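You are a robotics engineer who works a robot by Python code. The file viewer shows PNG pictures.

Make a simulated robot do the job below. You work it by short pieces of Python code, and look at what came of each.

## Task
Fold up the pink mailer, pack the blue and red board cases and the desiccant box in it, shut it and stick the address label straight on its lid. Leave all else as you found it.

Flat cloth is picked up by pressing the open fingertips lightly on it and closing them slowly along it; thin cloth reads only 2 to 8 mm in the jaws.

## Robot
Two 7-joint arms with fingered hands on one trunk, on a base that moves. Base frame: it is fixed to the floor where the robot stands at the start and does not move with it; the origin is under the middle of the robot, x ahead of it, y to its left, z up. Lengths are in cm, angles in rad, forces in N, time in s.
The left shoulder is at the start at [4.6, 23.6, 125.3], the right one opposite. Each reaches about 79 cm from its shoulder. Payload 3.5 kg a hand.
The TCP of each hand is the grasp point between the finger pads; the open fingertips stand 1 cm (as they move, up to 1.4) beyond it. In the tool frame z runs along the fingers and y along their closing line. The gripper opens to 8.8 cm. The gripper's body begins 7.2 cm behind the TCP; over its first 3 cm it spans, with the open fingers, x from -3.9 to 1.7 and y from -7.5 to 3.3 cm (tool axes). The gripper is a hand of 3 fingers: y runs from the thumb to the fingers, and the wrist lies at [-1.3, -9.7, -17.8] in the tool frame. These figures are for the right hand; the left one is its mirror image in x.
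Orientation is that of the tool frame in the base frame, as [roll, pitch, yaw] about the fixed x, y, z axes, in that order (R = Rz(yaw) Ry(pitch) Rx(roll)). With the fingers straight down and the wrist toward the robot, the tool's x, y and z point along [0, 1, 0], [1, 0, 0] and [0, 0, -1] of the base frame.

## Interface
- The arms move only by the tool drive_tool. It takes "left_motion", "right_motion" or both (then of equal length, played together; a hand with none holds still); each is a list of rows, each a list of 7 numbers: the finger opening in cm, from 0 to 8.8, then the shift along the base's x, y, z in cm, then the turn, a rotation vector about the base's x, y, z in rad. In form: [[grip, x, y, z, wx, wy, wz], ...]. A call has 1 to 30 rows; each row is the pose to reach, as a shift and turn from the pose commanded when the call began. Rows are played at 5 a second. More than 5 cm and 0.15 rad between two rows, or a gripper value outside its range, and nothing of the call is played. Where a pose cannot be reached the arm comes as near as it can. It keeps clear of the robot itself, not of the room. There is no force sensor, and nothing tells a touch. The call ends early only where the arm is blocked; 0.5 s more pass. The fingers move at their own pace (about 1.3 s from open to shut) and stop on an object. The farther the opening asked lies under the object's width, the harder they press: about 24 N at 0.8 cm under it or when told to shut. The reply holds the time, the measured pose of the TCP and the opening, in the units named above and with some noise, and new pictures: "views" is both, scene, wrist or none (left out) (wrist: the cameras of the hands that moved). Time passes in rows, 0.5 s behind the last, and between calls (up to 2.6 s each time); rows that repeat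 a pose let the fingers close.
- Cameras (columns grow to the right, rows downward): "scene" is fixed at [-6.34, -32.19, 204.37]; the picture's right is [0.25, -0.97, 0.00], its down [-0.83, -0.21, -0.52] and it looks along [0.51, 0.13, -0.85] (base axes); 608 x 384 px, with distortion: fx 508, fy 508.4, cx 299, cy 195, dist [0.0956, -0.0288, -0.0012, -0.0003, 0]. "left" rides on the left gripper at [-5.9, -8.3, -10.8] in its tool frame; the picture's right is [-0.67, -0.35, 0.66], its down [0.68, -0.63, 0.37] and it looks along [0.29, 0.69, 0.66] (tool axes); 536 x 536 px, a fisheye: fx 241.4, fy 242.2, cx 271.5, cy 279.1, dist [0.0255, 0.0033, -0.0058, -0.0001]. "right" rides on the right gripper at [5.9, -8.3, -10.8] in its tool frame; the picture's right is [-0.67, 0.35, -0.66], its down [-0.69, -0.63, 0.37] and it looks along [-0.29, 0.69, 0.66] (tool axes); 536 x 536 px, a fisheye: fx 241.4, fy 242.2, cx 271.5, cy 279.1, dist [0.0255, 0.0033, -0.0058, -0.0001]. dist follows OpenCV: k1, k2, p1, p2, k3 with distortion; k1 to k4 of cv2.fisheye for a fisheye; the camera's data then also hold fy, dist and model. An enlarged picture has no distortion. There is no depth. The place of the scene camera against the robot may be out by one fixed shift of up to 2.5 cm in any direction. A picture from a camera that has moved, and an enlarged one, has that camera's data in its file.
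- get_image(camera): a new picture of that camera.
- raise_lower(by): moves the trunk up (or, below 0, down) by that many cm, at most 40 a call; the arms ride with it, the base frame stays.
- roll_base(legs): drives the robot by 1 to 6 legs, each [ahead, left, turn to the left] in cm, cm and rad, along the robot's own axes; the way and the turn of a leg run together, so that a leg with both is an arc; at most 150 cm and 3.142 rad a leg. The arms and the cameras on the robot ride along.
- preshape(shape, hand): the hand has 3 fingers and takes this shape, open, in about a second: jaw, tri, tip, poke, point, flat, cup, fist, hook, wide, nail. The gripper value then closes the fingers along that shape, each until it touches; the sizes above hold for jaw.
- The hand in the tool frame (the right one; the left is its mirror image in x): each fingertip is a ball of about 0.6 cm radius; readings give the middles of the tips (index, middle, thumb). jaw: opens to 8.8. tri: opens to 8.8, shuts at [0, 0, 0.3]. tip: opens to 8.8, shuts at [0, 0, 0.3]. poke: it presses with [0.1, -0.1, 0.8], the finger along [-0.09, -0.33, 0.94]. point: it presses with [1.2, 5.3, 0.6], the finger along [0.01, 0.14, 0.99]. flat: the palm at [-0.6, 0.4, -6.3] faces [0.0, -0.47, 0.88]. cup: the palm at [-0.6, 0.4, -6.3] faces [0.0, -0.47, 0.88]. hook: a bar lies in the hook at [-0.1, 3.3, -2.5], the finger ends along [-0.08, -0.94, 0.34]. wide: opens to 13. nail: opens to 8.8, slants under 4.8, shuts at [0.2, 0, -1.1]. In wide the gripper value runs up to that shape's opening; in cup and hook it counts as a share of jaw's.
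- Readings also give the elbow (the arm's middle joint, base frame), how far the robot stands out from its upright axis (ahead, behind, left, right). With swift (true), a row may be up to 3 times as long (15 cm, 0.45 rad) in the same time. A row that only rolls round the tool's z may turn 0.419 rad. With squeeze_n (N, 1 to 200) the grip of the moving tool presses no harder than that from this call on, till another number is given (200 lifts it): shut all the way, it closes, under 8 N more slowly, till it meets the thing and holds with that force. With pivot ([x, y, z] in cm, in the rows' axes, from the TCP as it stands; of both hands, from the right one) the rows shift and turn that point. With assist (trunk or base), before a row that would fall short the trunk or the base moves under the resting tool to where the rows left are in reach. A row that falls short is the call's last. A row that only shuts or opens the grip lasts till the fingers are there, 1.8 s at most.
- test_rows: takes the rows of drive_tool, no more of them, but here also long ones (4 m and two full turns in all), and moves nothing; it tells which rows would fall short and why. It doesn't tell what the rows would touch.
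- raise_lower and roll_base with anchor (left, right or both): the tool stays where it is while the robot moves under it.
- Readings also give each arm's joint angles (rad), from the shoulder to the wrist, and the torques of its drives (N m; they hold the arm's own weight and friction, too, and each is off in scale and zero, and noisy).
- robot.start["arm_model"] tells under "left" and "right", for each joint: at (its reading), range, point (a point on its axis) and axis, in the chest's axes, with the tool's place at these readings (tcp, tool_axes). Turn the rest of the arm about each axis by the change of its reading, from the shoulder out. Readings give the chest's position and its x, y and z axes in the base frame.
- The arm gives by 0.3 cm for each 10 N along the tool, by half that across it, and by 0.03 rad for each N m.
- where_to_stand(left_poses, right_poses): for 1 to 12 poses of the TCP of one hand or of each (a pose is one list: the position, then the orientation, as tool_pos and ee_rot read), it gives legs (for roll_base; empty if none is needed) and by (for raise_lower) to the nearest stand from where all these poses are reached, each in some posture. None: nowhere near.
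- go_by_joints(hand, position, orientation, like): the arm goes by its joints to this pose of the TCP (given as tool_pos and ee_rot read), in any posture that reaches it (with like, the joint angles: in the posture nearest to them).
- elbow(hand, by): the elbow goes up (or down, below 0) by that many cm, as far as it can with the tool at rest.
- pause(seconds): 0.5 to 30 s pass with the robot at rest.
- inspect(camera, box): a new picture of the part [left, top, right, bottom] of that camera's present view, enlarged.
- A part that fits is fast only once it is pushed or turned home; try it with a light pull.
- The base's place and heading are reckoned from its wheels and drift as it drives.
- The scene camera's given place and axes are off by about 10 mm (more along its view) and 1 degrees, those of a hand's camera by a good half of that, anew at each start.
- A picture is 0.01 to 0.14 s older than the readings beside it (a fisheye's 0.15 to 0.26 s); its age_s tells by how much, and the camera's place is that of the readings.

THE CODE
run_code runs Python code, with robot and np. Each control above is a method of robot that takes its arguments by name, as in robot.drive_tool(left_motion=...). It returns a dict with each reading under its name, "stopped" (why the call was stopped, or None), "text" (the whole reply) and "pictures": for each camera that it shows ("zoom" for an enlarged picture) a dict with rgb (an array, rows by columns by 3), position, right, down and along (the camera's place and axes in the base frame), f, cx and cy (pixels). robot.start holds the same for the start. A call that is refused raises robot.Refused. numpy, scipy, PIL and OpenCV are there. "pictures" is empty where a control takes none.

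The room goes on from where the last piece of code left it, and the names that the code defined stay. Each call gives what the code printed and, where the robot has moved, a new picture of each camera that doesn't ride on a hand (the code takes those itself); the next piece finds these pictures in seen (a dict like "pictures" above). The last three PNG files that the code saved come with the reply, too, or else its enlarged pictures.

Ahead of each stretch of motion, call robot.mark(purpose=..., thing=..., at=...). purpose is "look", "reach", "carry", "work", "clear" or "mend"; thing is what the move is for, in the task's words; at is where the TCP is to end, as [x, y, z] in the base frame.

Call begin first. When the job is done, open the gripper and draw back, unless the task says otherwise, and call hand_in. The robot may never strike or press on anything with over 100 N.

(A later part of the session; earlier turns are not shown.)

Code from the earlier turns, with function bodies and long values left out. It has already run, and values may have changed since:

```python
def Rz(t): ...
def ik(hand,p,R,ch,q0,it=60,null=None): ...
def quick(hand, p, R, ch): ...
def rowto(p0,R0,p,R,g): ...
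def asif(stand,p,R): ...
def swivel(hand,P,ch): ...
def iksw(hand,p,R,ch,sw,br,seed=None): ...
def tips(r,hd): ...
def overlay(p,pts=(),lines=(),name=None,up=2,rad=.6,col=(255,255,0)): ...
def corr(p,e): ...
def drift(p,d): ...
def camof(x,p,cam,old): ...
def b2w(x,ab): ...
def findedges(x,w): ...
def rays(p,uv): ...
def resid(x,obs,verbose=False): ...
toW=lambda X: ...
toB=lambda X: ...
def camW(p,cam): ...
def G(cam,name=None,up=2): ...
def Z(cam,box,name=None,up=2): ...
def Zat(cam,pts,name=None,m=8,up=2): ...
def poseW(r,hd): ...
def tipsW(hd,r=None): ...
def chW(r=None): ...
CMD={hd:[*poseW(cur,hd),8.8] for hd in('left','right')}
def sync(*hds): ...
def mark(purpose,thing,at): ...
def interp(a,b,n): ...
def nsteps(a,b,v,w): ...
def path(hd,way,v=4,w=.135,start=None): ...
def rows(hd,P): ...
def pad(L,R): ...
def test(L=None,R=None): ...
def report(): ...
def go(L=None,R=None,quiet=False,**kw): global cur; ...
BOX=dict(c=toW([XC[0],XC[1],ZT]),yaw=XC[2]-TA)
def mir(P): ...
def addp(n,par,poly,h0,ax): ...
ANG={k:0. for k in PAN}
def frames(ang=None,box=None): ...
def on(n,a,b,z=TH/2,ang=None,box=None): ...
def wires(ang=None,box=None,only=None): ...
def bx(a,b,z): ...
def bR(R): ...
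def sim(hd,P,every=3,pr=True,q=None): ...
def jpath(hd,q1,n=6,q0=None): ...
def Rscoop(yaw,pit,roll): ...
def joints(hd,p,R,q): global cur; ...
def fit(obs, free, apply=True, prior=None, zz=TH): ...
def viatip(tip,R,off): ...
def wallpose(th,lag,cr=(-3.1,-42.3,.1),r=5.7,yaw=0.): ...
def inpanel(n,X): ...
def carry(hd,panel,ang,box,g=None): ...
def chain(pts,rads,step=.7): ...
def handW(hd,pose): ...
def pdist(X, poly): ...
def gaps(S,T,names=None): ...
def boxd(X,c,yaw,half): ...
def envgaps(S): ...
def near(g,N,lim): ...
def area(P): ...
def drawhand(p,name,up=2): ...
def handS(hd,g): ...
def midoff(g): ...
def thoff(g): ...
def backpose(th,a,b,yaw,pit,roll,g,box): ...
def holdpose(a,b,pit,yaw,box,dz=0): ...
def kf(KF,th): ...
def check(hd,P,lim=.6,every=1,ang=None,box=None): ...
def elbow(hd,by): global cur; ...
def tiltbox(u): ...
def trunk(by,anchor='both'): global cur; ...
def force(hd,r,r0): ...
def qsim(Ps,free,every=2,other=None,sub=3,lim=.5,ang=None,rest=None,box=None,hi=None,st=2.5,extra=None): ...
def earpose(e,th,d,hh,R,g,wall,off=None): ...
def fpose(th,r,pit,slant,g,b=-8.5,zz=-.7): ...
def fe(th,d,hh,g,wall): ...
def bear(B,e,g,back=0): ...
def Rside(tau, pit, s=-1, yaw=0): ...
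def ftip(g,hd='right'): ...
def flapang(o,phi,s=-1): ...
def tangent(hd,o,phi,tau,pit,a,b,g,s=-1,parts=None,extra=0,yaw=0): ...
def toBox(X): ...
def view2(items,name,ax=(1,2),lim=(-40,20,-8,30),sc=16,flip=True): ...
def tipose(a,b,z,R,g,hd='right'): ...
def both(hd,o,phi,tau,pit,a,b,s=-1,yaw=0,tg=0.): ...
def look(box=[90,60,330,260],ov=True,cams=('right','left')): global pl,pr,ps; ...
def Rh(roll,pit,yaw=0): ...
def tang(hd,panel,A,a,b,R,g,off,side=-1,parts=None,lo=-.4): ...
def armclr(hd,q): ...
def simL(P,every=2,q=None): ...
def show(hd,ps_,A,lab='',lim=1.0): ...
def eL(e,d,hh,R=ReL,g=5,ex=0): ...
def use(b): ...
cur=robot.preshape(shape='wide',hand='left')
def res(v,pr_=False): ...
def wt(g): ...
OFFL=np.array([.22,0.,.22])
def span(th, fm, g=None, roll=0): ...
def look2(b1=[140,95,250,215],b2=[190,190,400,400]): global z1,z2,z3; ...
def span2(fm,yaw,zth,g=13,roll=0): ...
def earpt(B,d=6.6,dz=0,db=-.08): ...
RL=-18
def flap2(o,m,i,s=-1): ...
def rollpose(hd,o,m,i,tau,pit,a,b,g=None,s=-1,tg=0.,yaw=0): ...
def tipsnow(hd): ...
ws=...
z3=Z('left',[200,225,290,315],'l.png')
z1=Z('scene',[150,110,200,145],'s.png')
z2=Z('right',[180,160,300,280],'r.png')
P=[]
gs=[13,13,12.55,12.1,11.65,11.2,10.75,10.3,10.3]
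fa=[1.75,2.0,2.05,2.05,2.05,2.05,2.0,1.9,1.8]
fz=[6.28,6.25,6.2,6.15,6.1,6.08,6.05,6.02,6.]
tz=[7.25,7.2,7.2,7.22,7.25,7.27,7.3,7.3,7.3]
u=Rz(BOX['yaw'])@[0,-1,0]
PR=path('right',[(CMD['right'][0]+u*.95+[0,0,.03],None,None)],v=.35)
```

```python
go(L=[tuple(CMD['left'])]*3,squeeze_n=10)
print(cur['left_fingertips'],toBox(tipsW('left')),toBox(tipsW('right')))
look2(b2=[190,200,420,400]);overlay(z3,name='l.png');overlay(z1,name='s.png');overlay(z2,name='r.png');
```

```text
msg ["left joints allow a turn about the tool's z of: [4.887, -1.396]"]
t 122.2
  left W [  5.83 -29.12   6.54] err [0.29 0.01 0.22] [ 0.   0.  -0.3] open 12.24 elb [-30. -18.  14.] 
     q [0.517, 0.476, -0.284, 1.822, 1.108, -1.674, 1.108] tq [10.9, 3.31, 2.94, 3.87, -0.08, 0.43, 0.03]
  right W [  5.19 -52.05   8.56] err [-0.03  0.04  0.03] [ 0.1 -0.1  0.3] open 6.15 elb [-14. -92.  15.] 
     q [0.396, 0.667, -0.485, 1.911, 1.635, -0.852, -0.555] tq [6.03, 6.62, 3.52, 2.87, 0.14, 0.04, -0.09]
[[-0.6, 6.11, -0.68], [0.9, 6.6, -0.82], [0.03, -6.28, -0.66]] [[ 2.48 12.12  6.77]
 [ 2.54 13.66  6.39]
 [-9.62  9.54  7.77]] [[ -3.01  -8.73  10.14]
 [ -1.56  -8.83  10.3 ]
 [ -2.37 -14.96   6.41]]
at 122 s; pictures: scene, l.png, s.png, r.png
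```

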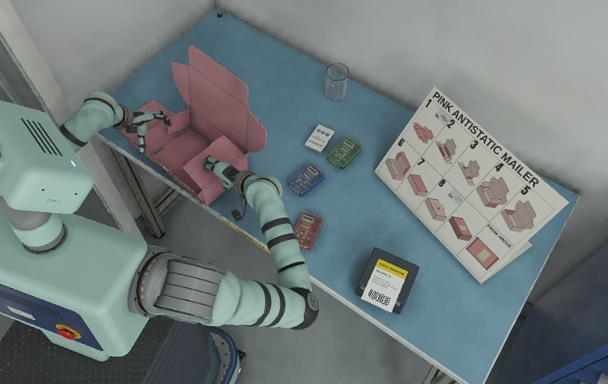

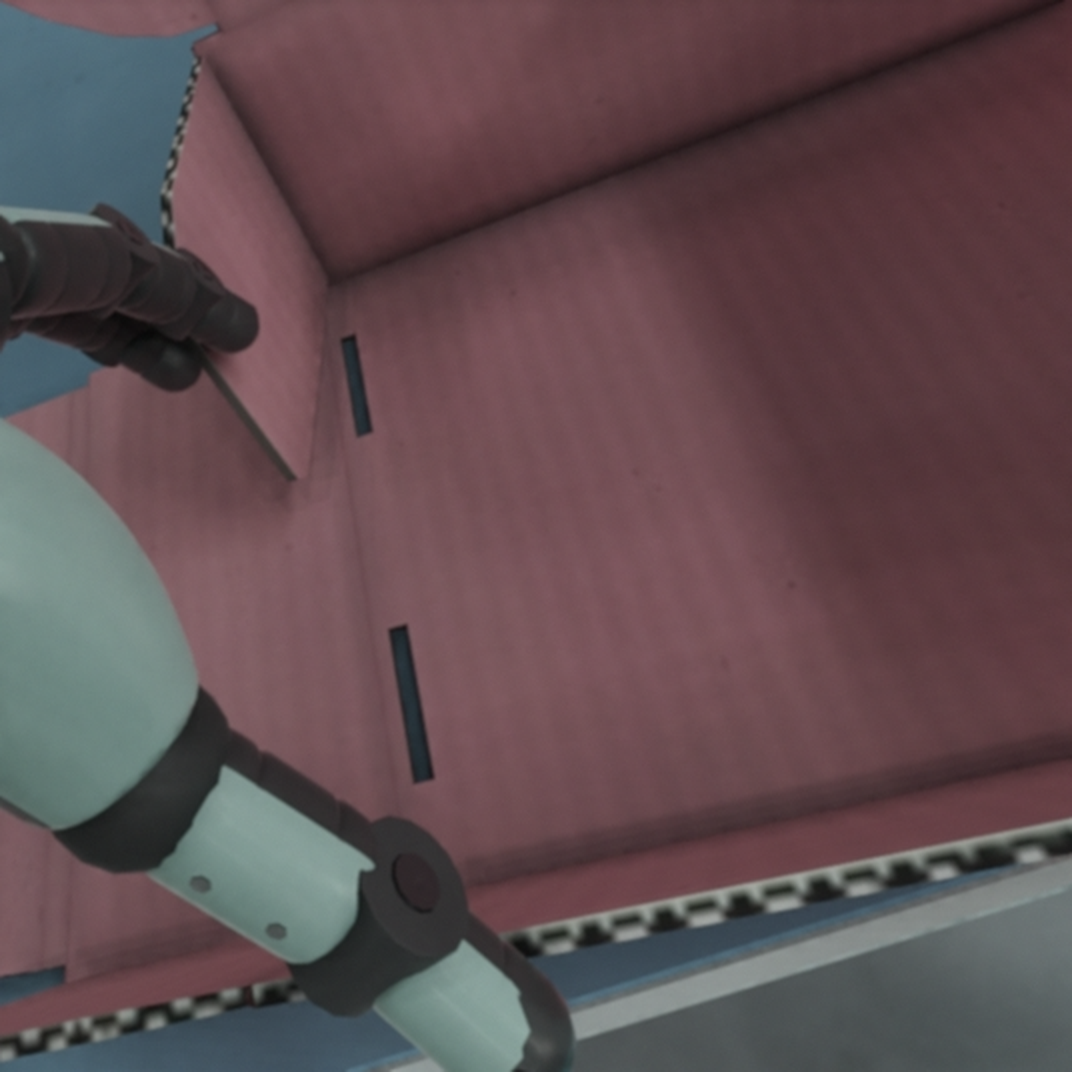

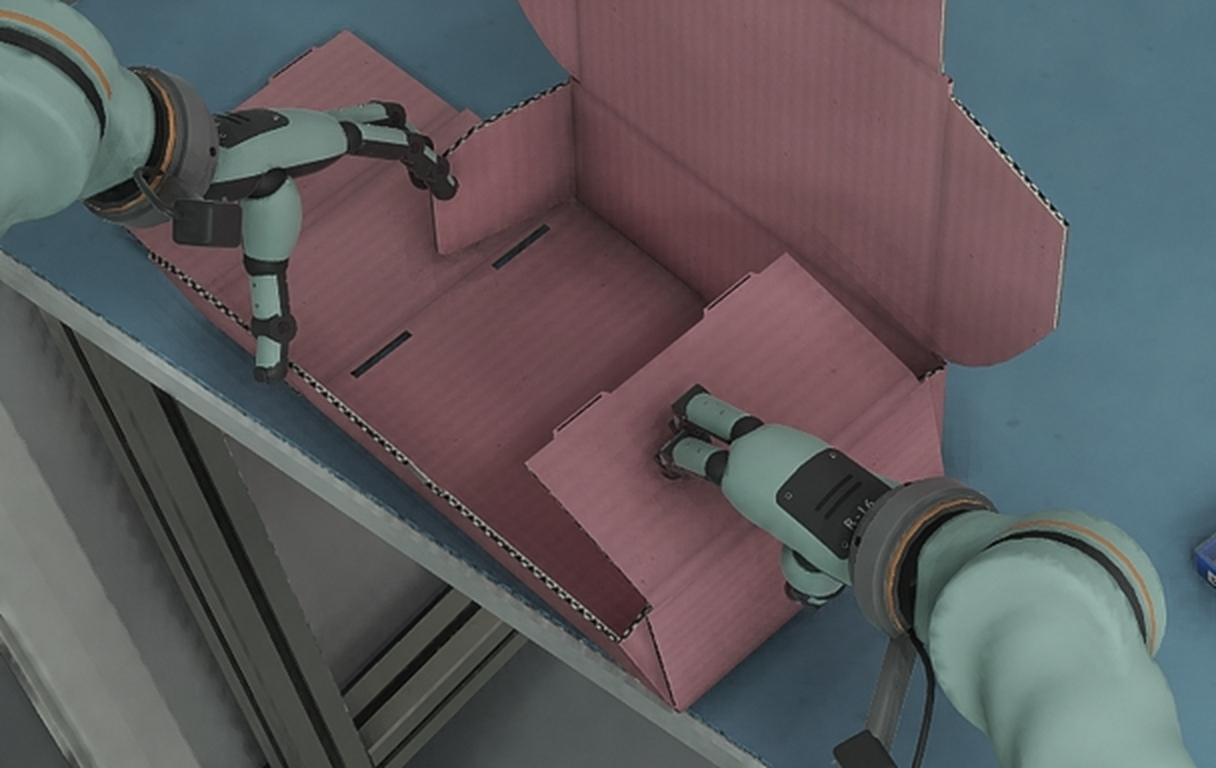

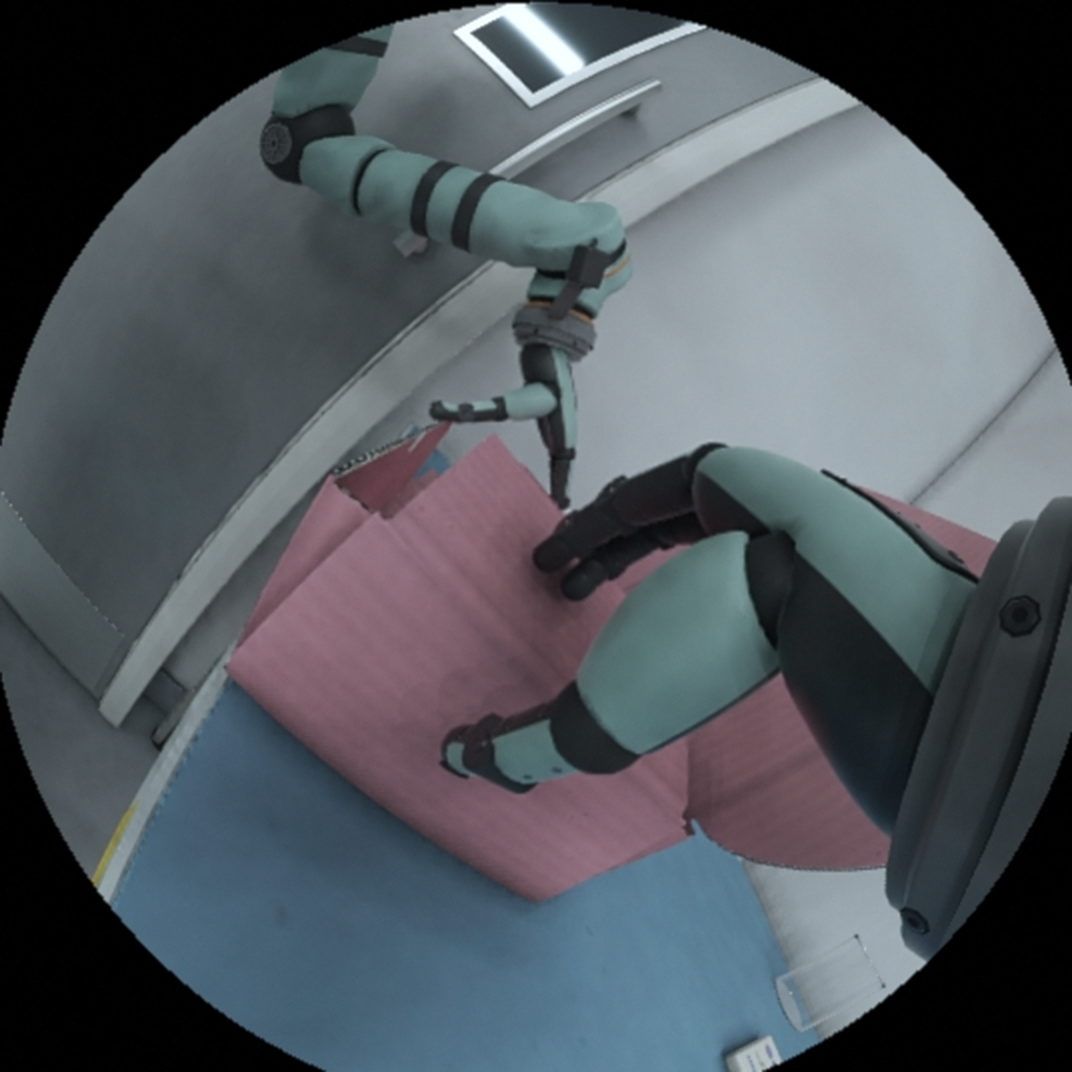

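```python
obs=[(z1,(346,30),'iL',7.52,28.72),(z1,(547,227),'base',5.95,11.95),(z1,(495,266),'base',2.65,11.95),(z1,(409,333),'base',-2.65,11.95),(z1,(354,375),'base',-5.95,11.95),(z1,(1067,226),'wR',28.55,-18.33,.1),(z1,(1057,326),'wR',22.75,-18.33,.1),(z1,(945,365),'B',15.9,-12.28,.1),(z1,(621,640),'F',-15.8,-12.28,.1),(z1,(680,711),'oR',-8.17,-12.6,0),(z1,(648,621),'oR',-8.17,-20.45,0),(z1,(786,253),'iR',7.52,-28.72,0),(z1,(526,464),'iR',-7.52,-28.72,0),(z1,(149,254),'eFL',-14.05,20.05,.1),(z1,(570,83),'eBL',15.6,12.28,.1),(z1,(477,125),'eBL',15.2,17.5,.1),(z1,(437,252),'eBL',8.95,20.05,.1),
(z3,(349,337),'base',5.95,11.95),(z3,(364,434),'base',2.65,11.95),(z3,(397,626),'base',-2.65,11.95),(z3,(424,780),'base',-5.95,11.95),(z3,(329,284),'base',8.07,12.28),(z3,(198,60),'eBL',15.6,12.28,.1),(z3,(165,198),'eBL',15.2,17.5,.1),
(z2,(226,667),'oR',-8.17,-12.6,0),(z2,(329,477),'F',-15.8,-12.28,0),(z2,(538,901),'oR',8.17,-12.6,0),(z2,(376,513),'oR',-8.17,-20.45,0),(z2,(494,433),'iR',-7.52,-28.72,0)]
fit(obs,['n','l','yaw','F','B','oR','mR','iR','eBL'])
overlay(z1,lines=wires(),name='s.png')
print(toBox(tipsW('left')),toBox(tipsW('right')));print([inpanel('iR',x) for x in tipsW('right')]);print([inpanel('eBL',x) for x in tipsW('left')[:2]],inpanel('F',tipsW('left')[2]))
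z2b=Z('right',[180,170,300,290],'r.png')
```

```text
{'n': 9.2, 'l': -40.2, 'yaw': -6.1, 'F': 78.5, 'B': 80.9, 'oR': 92.0, 'mR': 27.9, 'iR': 42.2, 'eBL': 83.2}
res [0.1  0.1  0.03 0.05 0.03 0.07 0.1  0.19 0.1  0.21 0.29 0.19 0.08 0.25 0.17 0.3  0.05 0.13 0.05 0.05 0.03 0.14 0.12 0.12 0.34 0.21 0.34 0.17 0.26]
[[  1.5   12.05   6.77]
 [  1.51  13.59   6.39]
 [-10.51   9.09   7.77]] [[ -3.34  -8.96  10.14]
 [ -1.88  -9.02  10.3 ]
 [ -2.5  -15.17   6.41]]
[array([ -3.34, -24.51,  -0.48]), array([ -1.88, -24.51,  -0.65]), array([ -2.5 , -17.46,   1.15])]
[array([13.7 , 19.84,  1.24]), array([13.33, 19.95, -0.3 ])] [-16.16   9.09  -0.66]
at 122 s; pictures: s.png, r.png
```

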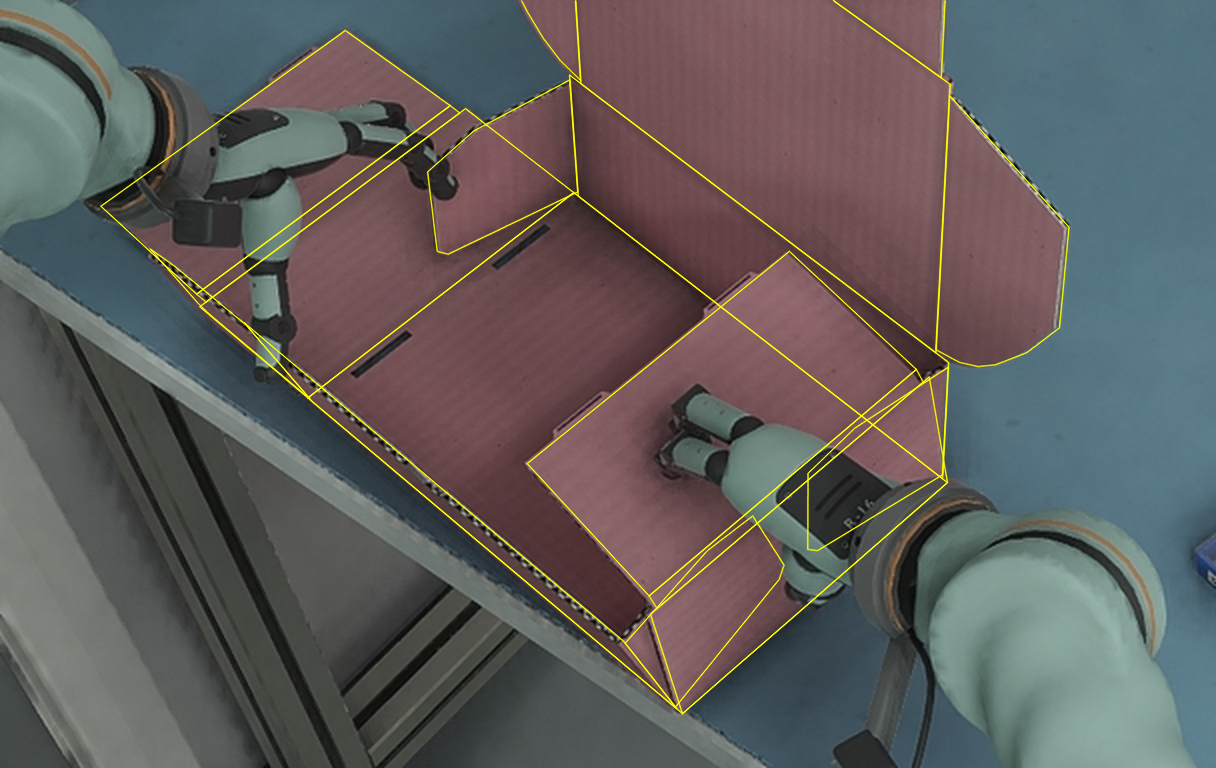

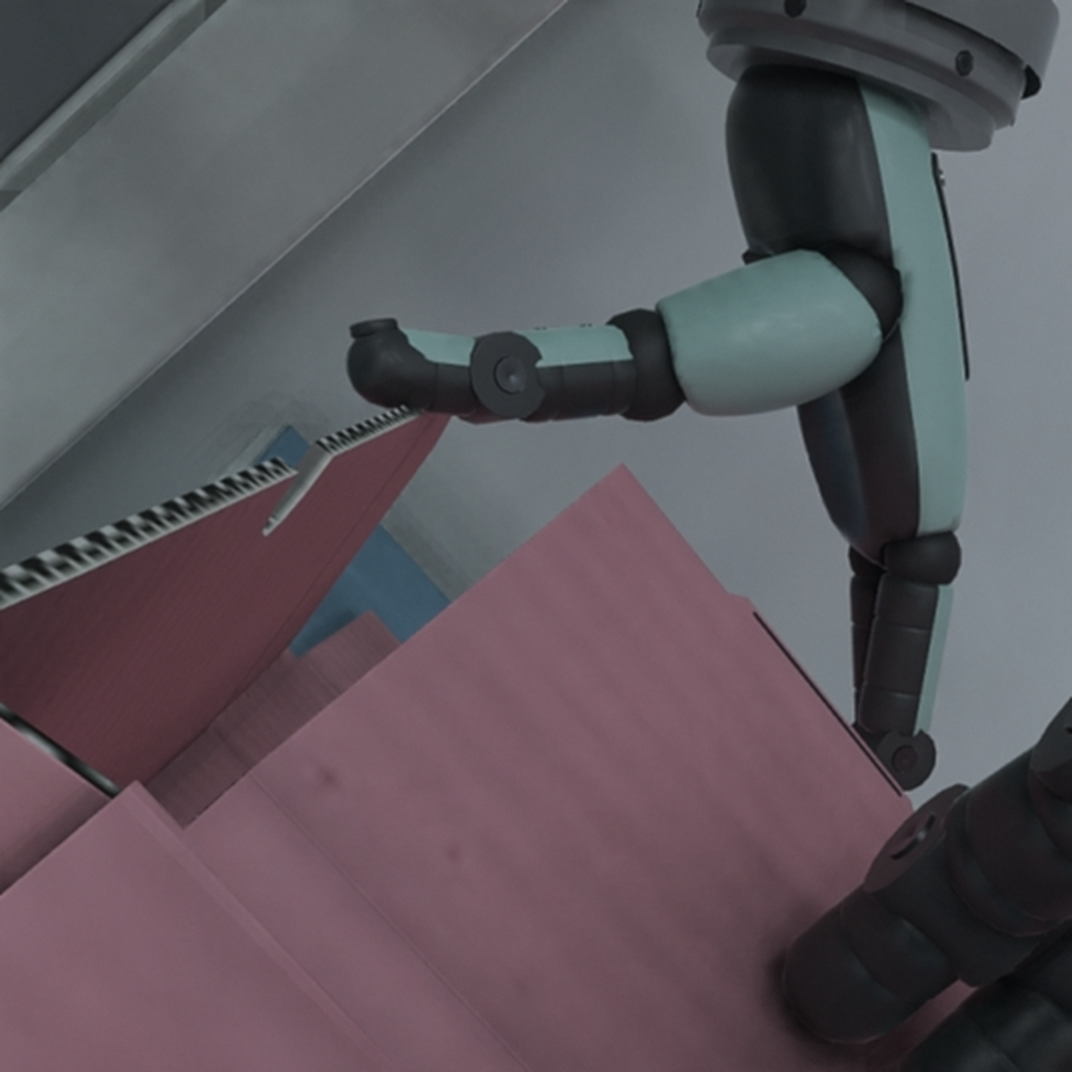

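```python
p0,R0_,g0=CMD['left']
P=path('left',[(p0+[0,0,-.95],R0_,g0)],v=.32)
go(L=P)
print(cur['left_fingertips'],toBox(tipsW('left')),toBox(tipsW('right')))
ANG.update(F=86,B=87)
look2(b2=[190,200,420,400]);overlay(z3,lines=wires(),name='l.png');
```

```text
msg ["left joints allow a turn about the tool's z of: [2.618, -1.396]"]
t 123.3
  left W [  5.57 -29.12   5.84] err [0.03 0.01 0.47] [ 0.   0.  -0.3] open 12.32 elb [-30. -18.  14.] 
     q [0.511, 0.473, -0.288, 1.806, 1.096, -1.651, 1.091] tq [7.21, 2.62, 0.89, 1.19, -0.29, -0.08, -0.04]
  right W [  5.09 -52.09   8.5 ] err [-0.13 -0.   -0.03] [ 0.1 -0.1  0.3] open 6.16 elb [-14. -92.  15.] 
     q [0.396, 0.665, -0.485, 1.908, 1.635, -0.85, -0.555] tq [6.67, 5.08, 3.4, 2.98, 0.22, 0.07, -0.11]
[[-0.6, 6.11, -0.68], [0.97, 6.61, -0.84], [-0.05, -6.56, -0.85]] [[  1.24  12.03   6.07]
 [  1.24  13.64   5.68]
 [-11.01   8.97   7.3 ]] [[ -3.44  -9.01  10.08]
 [ -1.98  -9.07  10.24]
 [ -2.6  -15.22   6.35]]
at 123 s; pictures: scene, s.png, r.png, l.png
```

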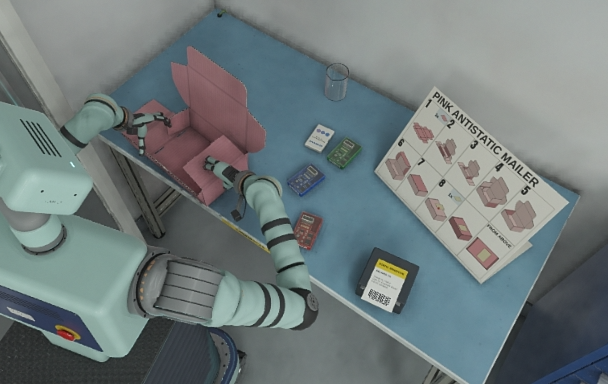

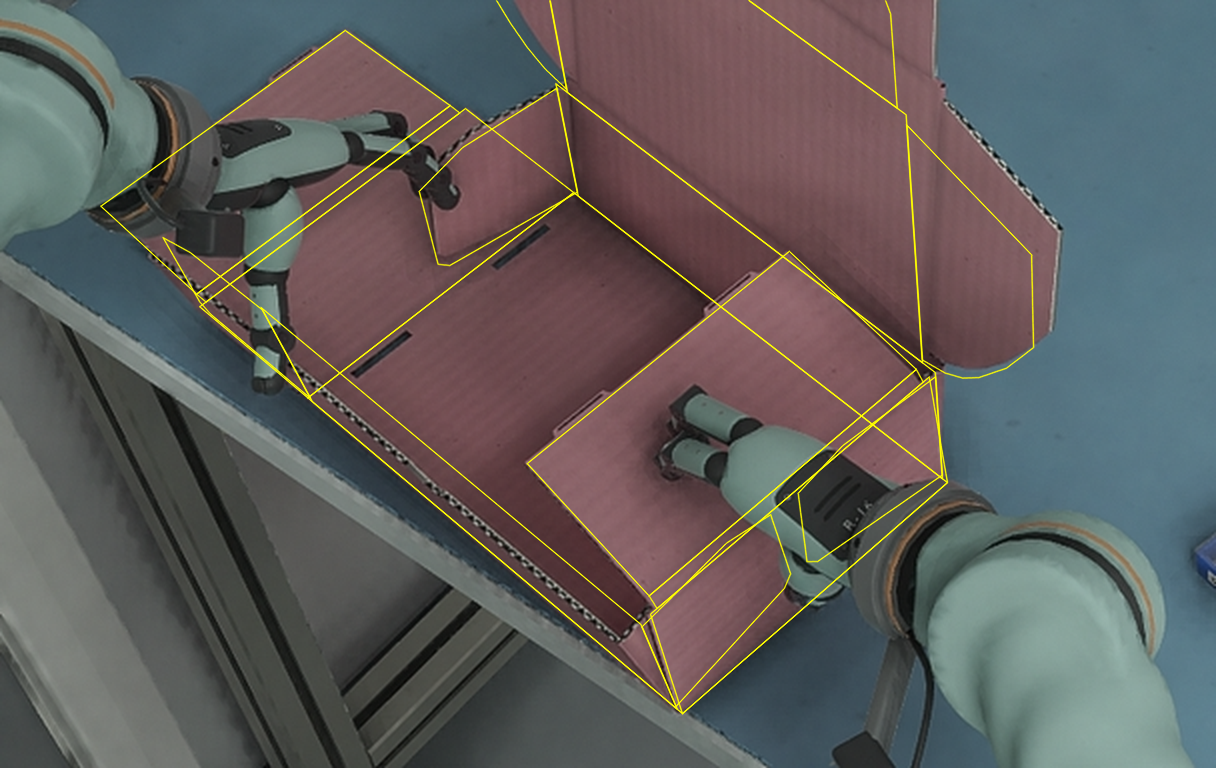

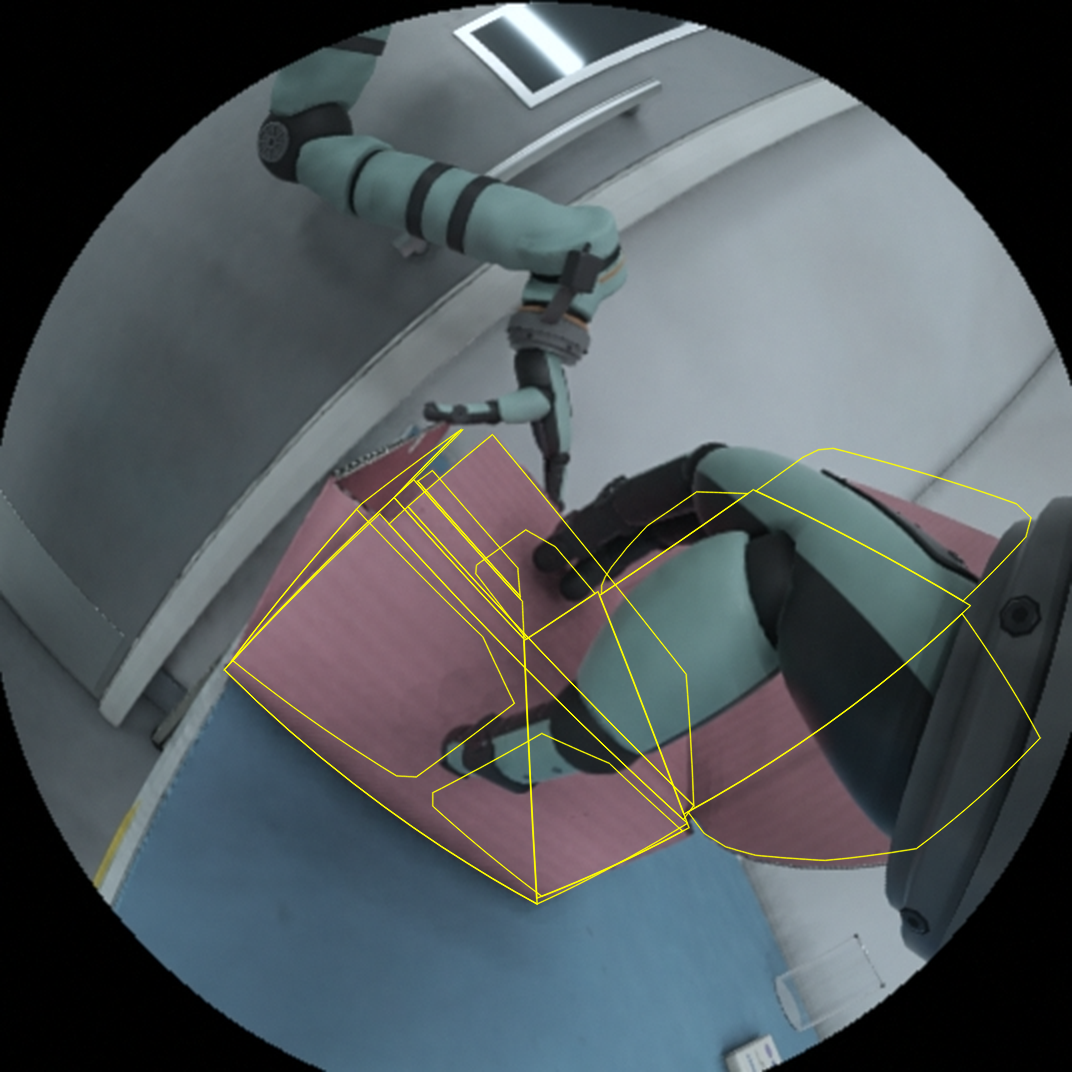

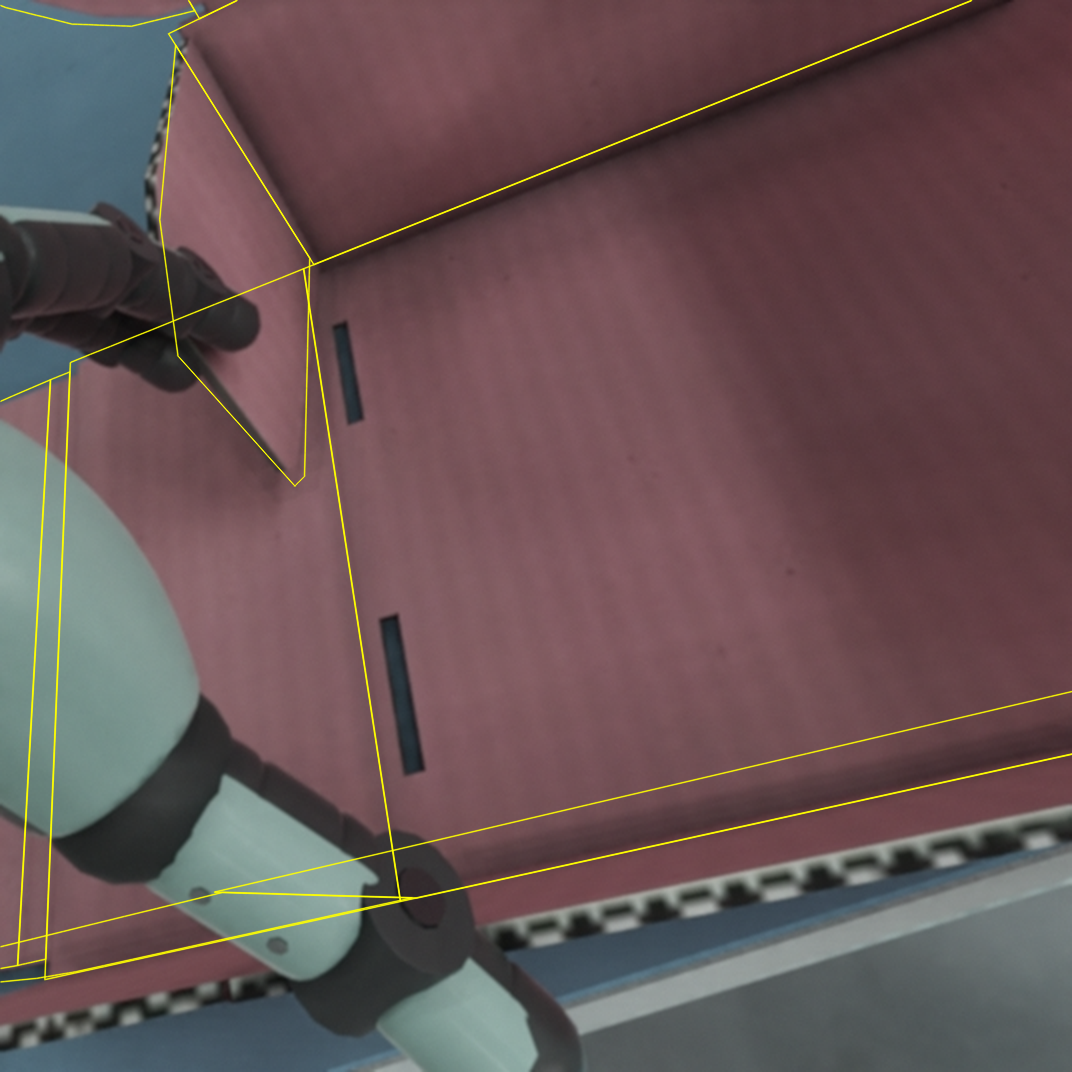

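```python
p0,R0_,g0=CMD['left'];ua=Rz(BOX['yaw'])@[1,0,0]
P=[(p0+ua*d+[0,0,dz],R0_,g) for d,dz,g in((.25,.05,10.3),(.5,.12,9.4),(.75,.2,9.4),(.8,.22,9.4),(.8,.22,9.4))]
go(L=P)
print(cur['left_fingertips'],toBox(tipsW('left')),toBox(tipsW('right')))
ANG.update(F=86,B=83)
look2(b2=[190,200,420,400]);overlay(z3,lines=wires(),name='l.png');
```

```text
msg ["left joints allow a turn about the tool's z of: [2.443, -1.571]"]
t 124.5
  left W [  6.56 -29.2    5.75] err [0.22 0.01 0.16] [ 0.   0.  -0.2] open 12.31 elb [-29. -18.  14.] 
     q [0.536, 0.463, -0.293, 1.772, 1.087, -1.641, 1.082] tq [9.5, 3.19, 1.66, 3.18, -0.19, 0.4, 0.0]
  right W [  5.13 -52.09   8.51] err [-0.09  0.   -0.02] [ 0.1 -0.1  0.3] open 6.22 elb [-14. -92.  15.] 
     q [0.396, 0.667, -0.485, 1.909, 1.635, -0.85, -0.555] tq [6.0, 5.98, 3.32, 2.99, 0.16, 0.01, -0.07]
[[-0.58, 6.11, -0.65], [0.97, 6.61, -0.84], [-0.02, -6.48, -0.81]] [[ 2.22 12.06  5.94]
 [ 2.23 13.66  5.59]
 [-9.95  9.02  7.16]] [[ -3.4   -9.01  10.09]
 [ -1.86  -9.03  10.16]
 [ -2.56 -15.21   6.36]]
at 125 s; pictures: scene, s.png, r.png, l.png
```

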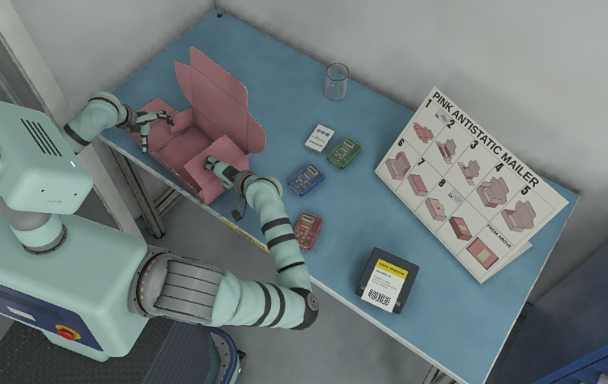

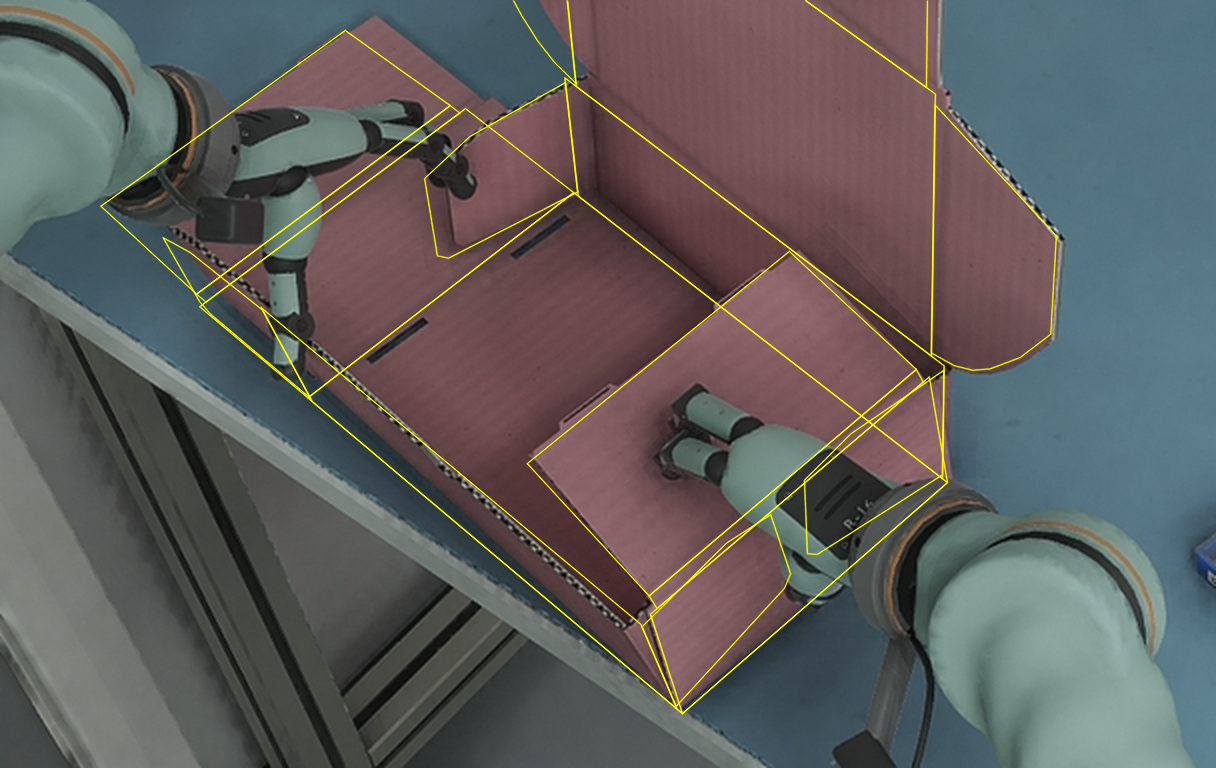

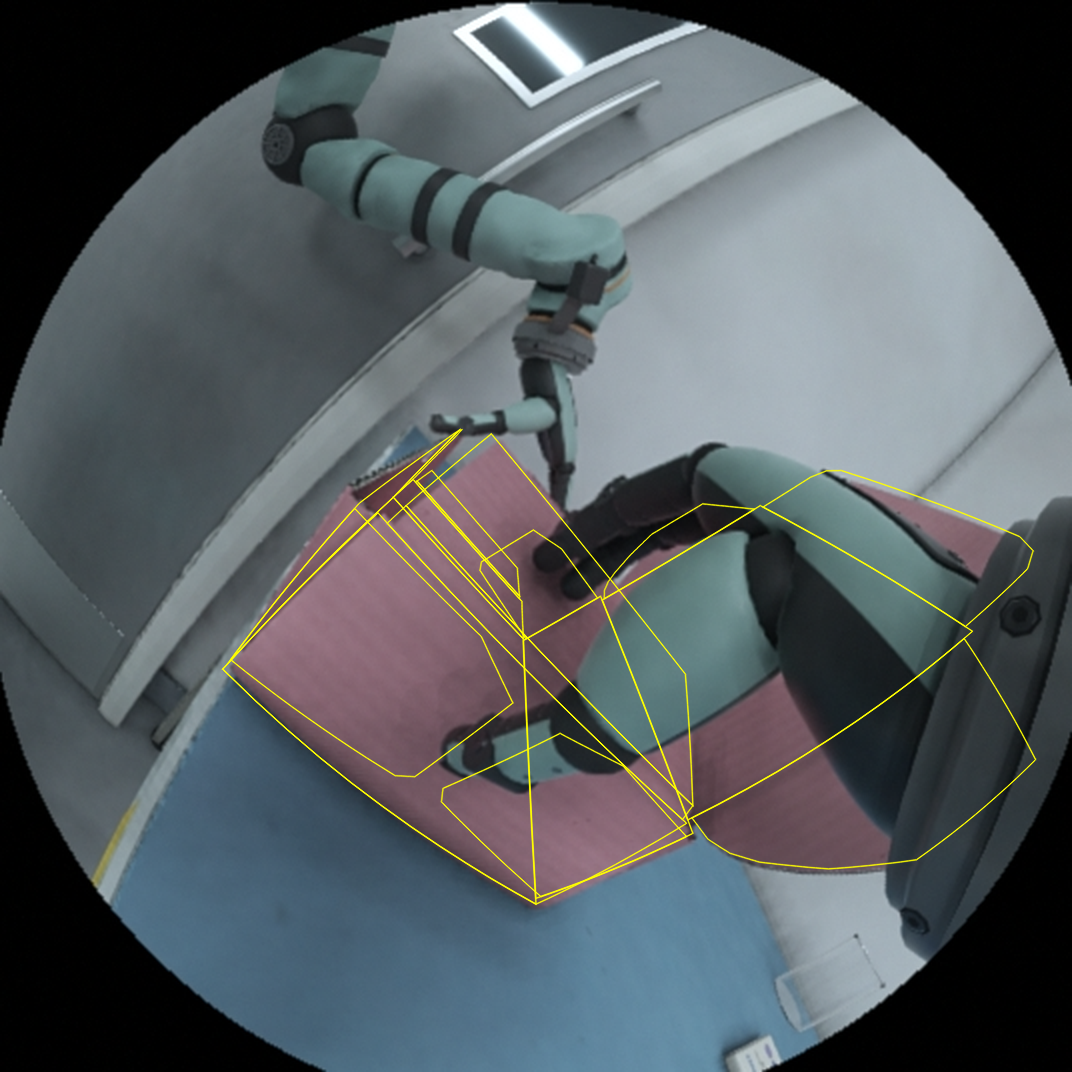

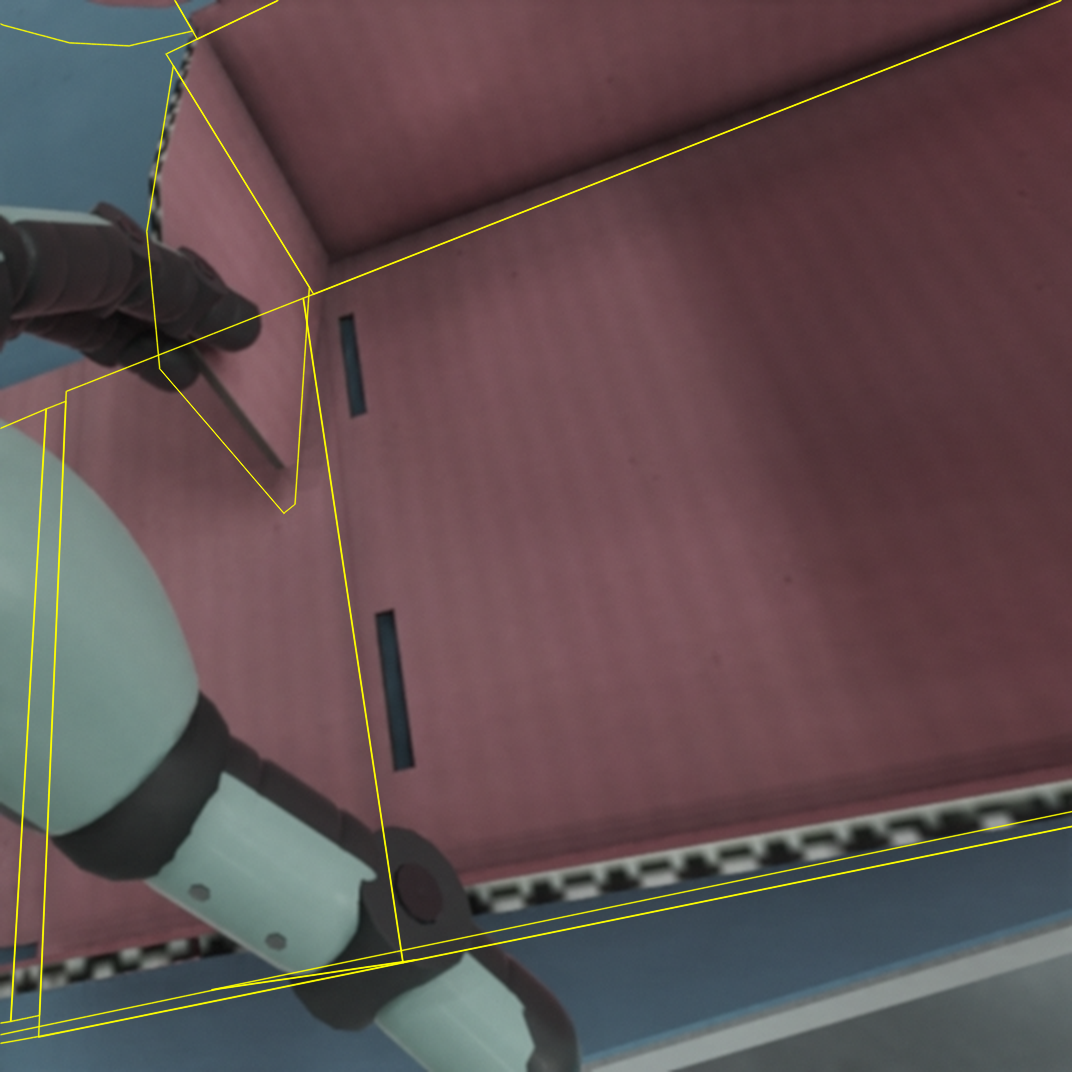

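```python
overlay(z1,name='s.png');overlay(z2,name='r.png')
obs=[(z1,(376,16),'iL',7.52,28.72),(z1,(566,218),'base',5.95,11.95),(z1,(513,256),'base',2.65,11.95),(z1,(426,321),'base',-2.65,11.95),(z1,(370,361),'base',-5.95,11.95),(z1,(1063,238),'wR',28.55,-18.33,.1),(z1,(1056,340),'wR',22.75,-18.33,.1),(z1,(950,371),'B',15.9,-12.28,.1),(z1,(626,627),'F',-15.8,-12.28,.1),(z1,(796,251),'iR',7.52,-28.72,0),(z1,(532,454),'iR',-7.52,-28.72,0),(z1,(171,228),'eFL',-14.05,20.05,.1),(z1,(586,78),'eBL',15.6,12.28,.1),
(z3,(346,317),'base',5.95,11.95),(z3,(359,415),'base',2.65,11.95),(z3,(384,612),'base',-2.65,11.95),(z3,(404,769),'base',-5.95,11.95),(z3,(328,262),'base',8.07,12.28),(z3,(193,38),'eBL',15.6,12.28,.1),(z3,(154,183),'eBL',15.2,17.5,.1),
(z2,(349,487),'F',-15.8,-12.28,0),(z2,(539,905),'oR',8.17,-12.6,0)]
fit(obs,['n','l','yaw','F','B','oR','eBL'])
overlay(z1,lines=wires(),name='l.png');
print(toBox(tipsW('left')),toBox(tipsW('right')));print([inpanel('iR',x) for x in tipsW('right')]);print([inpanel('eBL',x) for x in tipsW('left')[:2]],inpanel('F',tipsW('left')[2]))
```

```text
{'n': 9.7, 'l': -40.4, 'yaw': -8.1, 'F': 81.3, 'B': 82.9, 'oR': 93.2, 'eBL': 82.8}
res [0.11 0.07 0.03 0.05 0.07 0.22 0.08 0.15 0.17 0.13 0.13 0.16 0.14 0.15 0.14 0.13 0.1  0.17 0.16 0.14 0.13 0.42]
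[[  1.26  12.26   5.94]
 [  1.21  13.86   5.59]
 [-10.8    8.8    7.16]] [[ -3.62  -8.99  10.09]
 [ -2.08  -8.96  10.16]
 [ -2.57 -15.16   6.36]]
[array([ -3.62, -24.28,  -0.58]), array([ -2.08, -24.33,  -0.64]), array([ -2.57, -17.3 ,   1.22])]
[array([13.11, 19.8 ,  1.07]), array([12.76, 20.  , -0.52])] [-15.55   8.8   -1.43]
at 125 s; pictures: s.png, r.png, l.png
```

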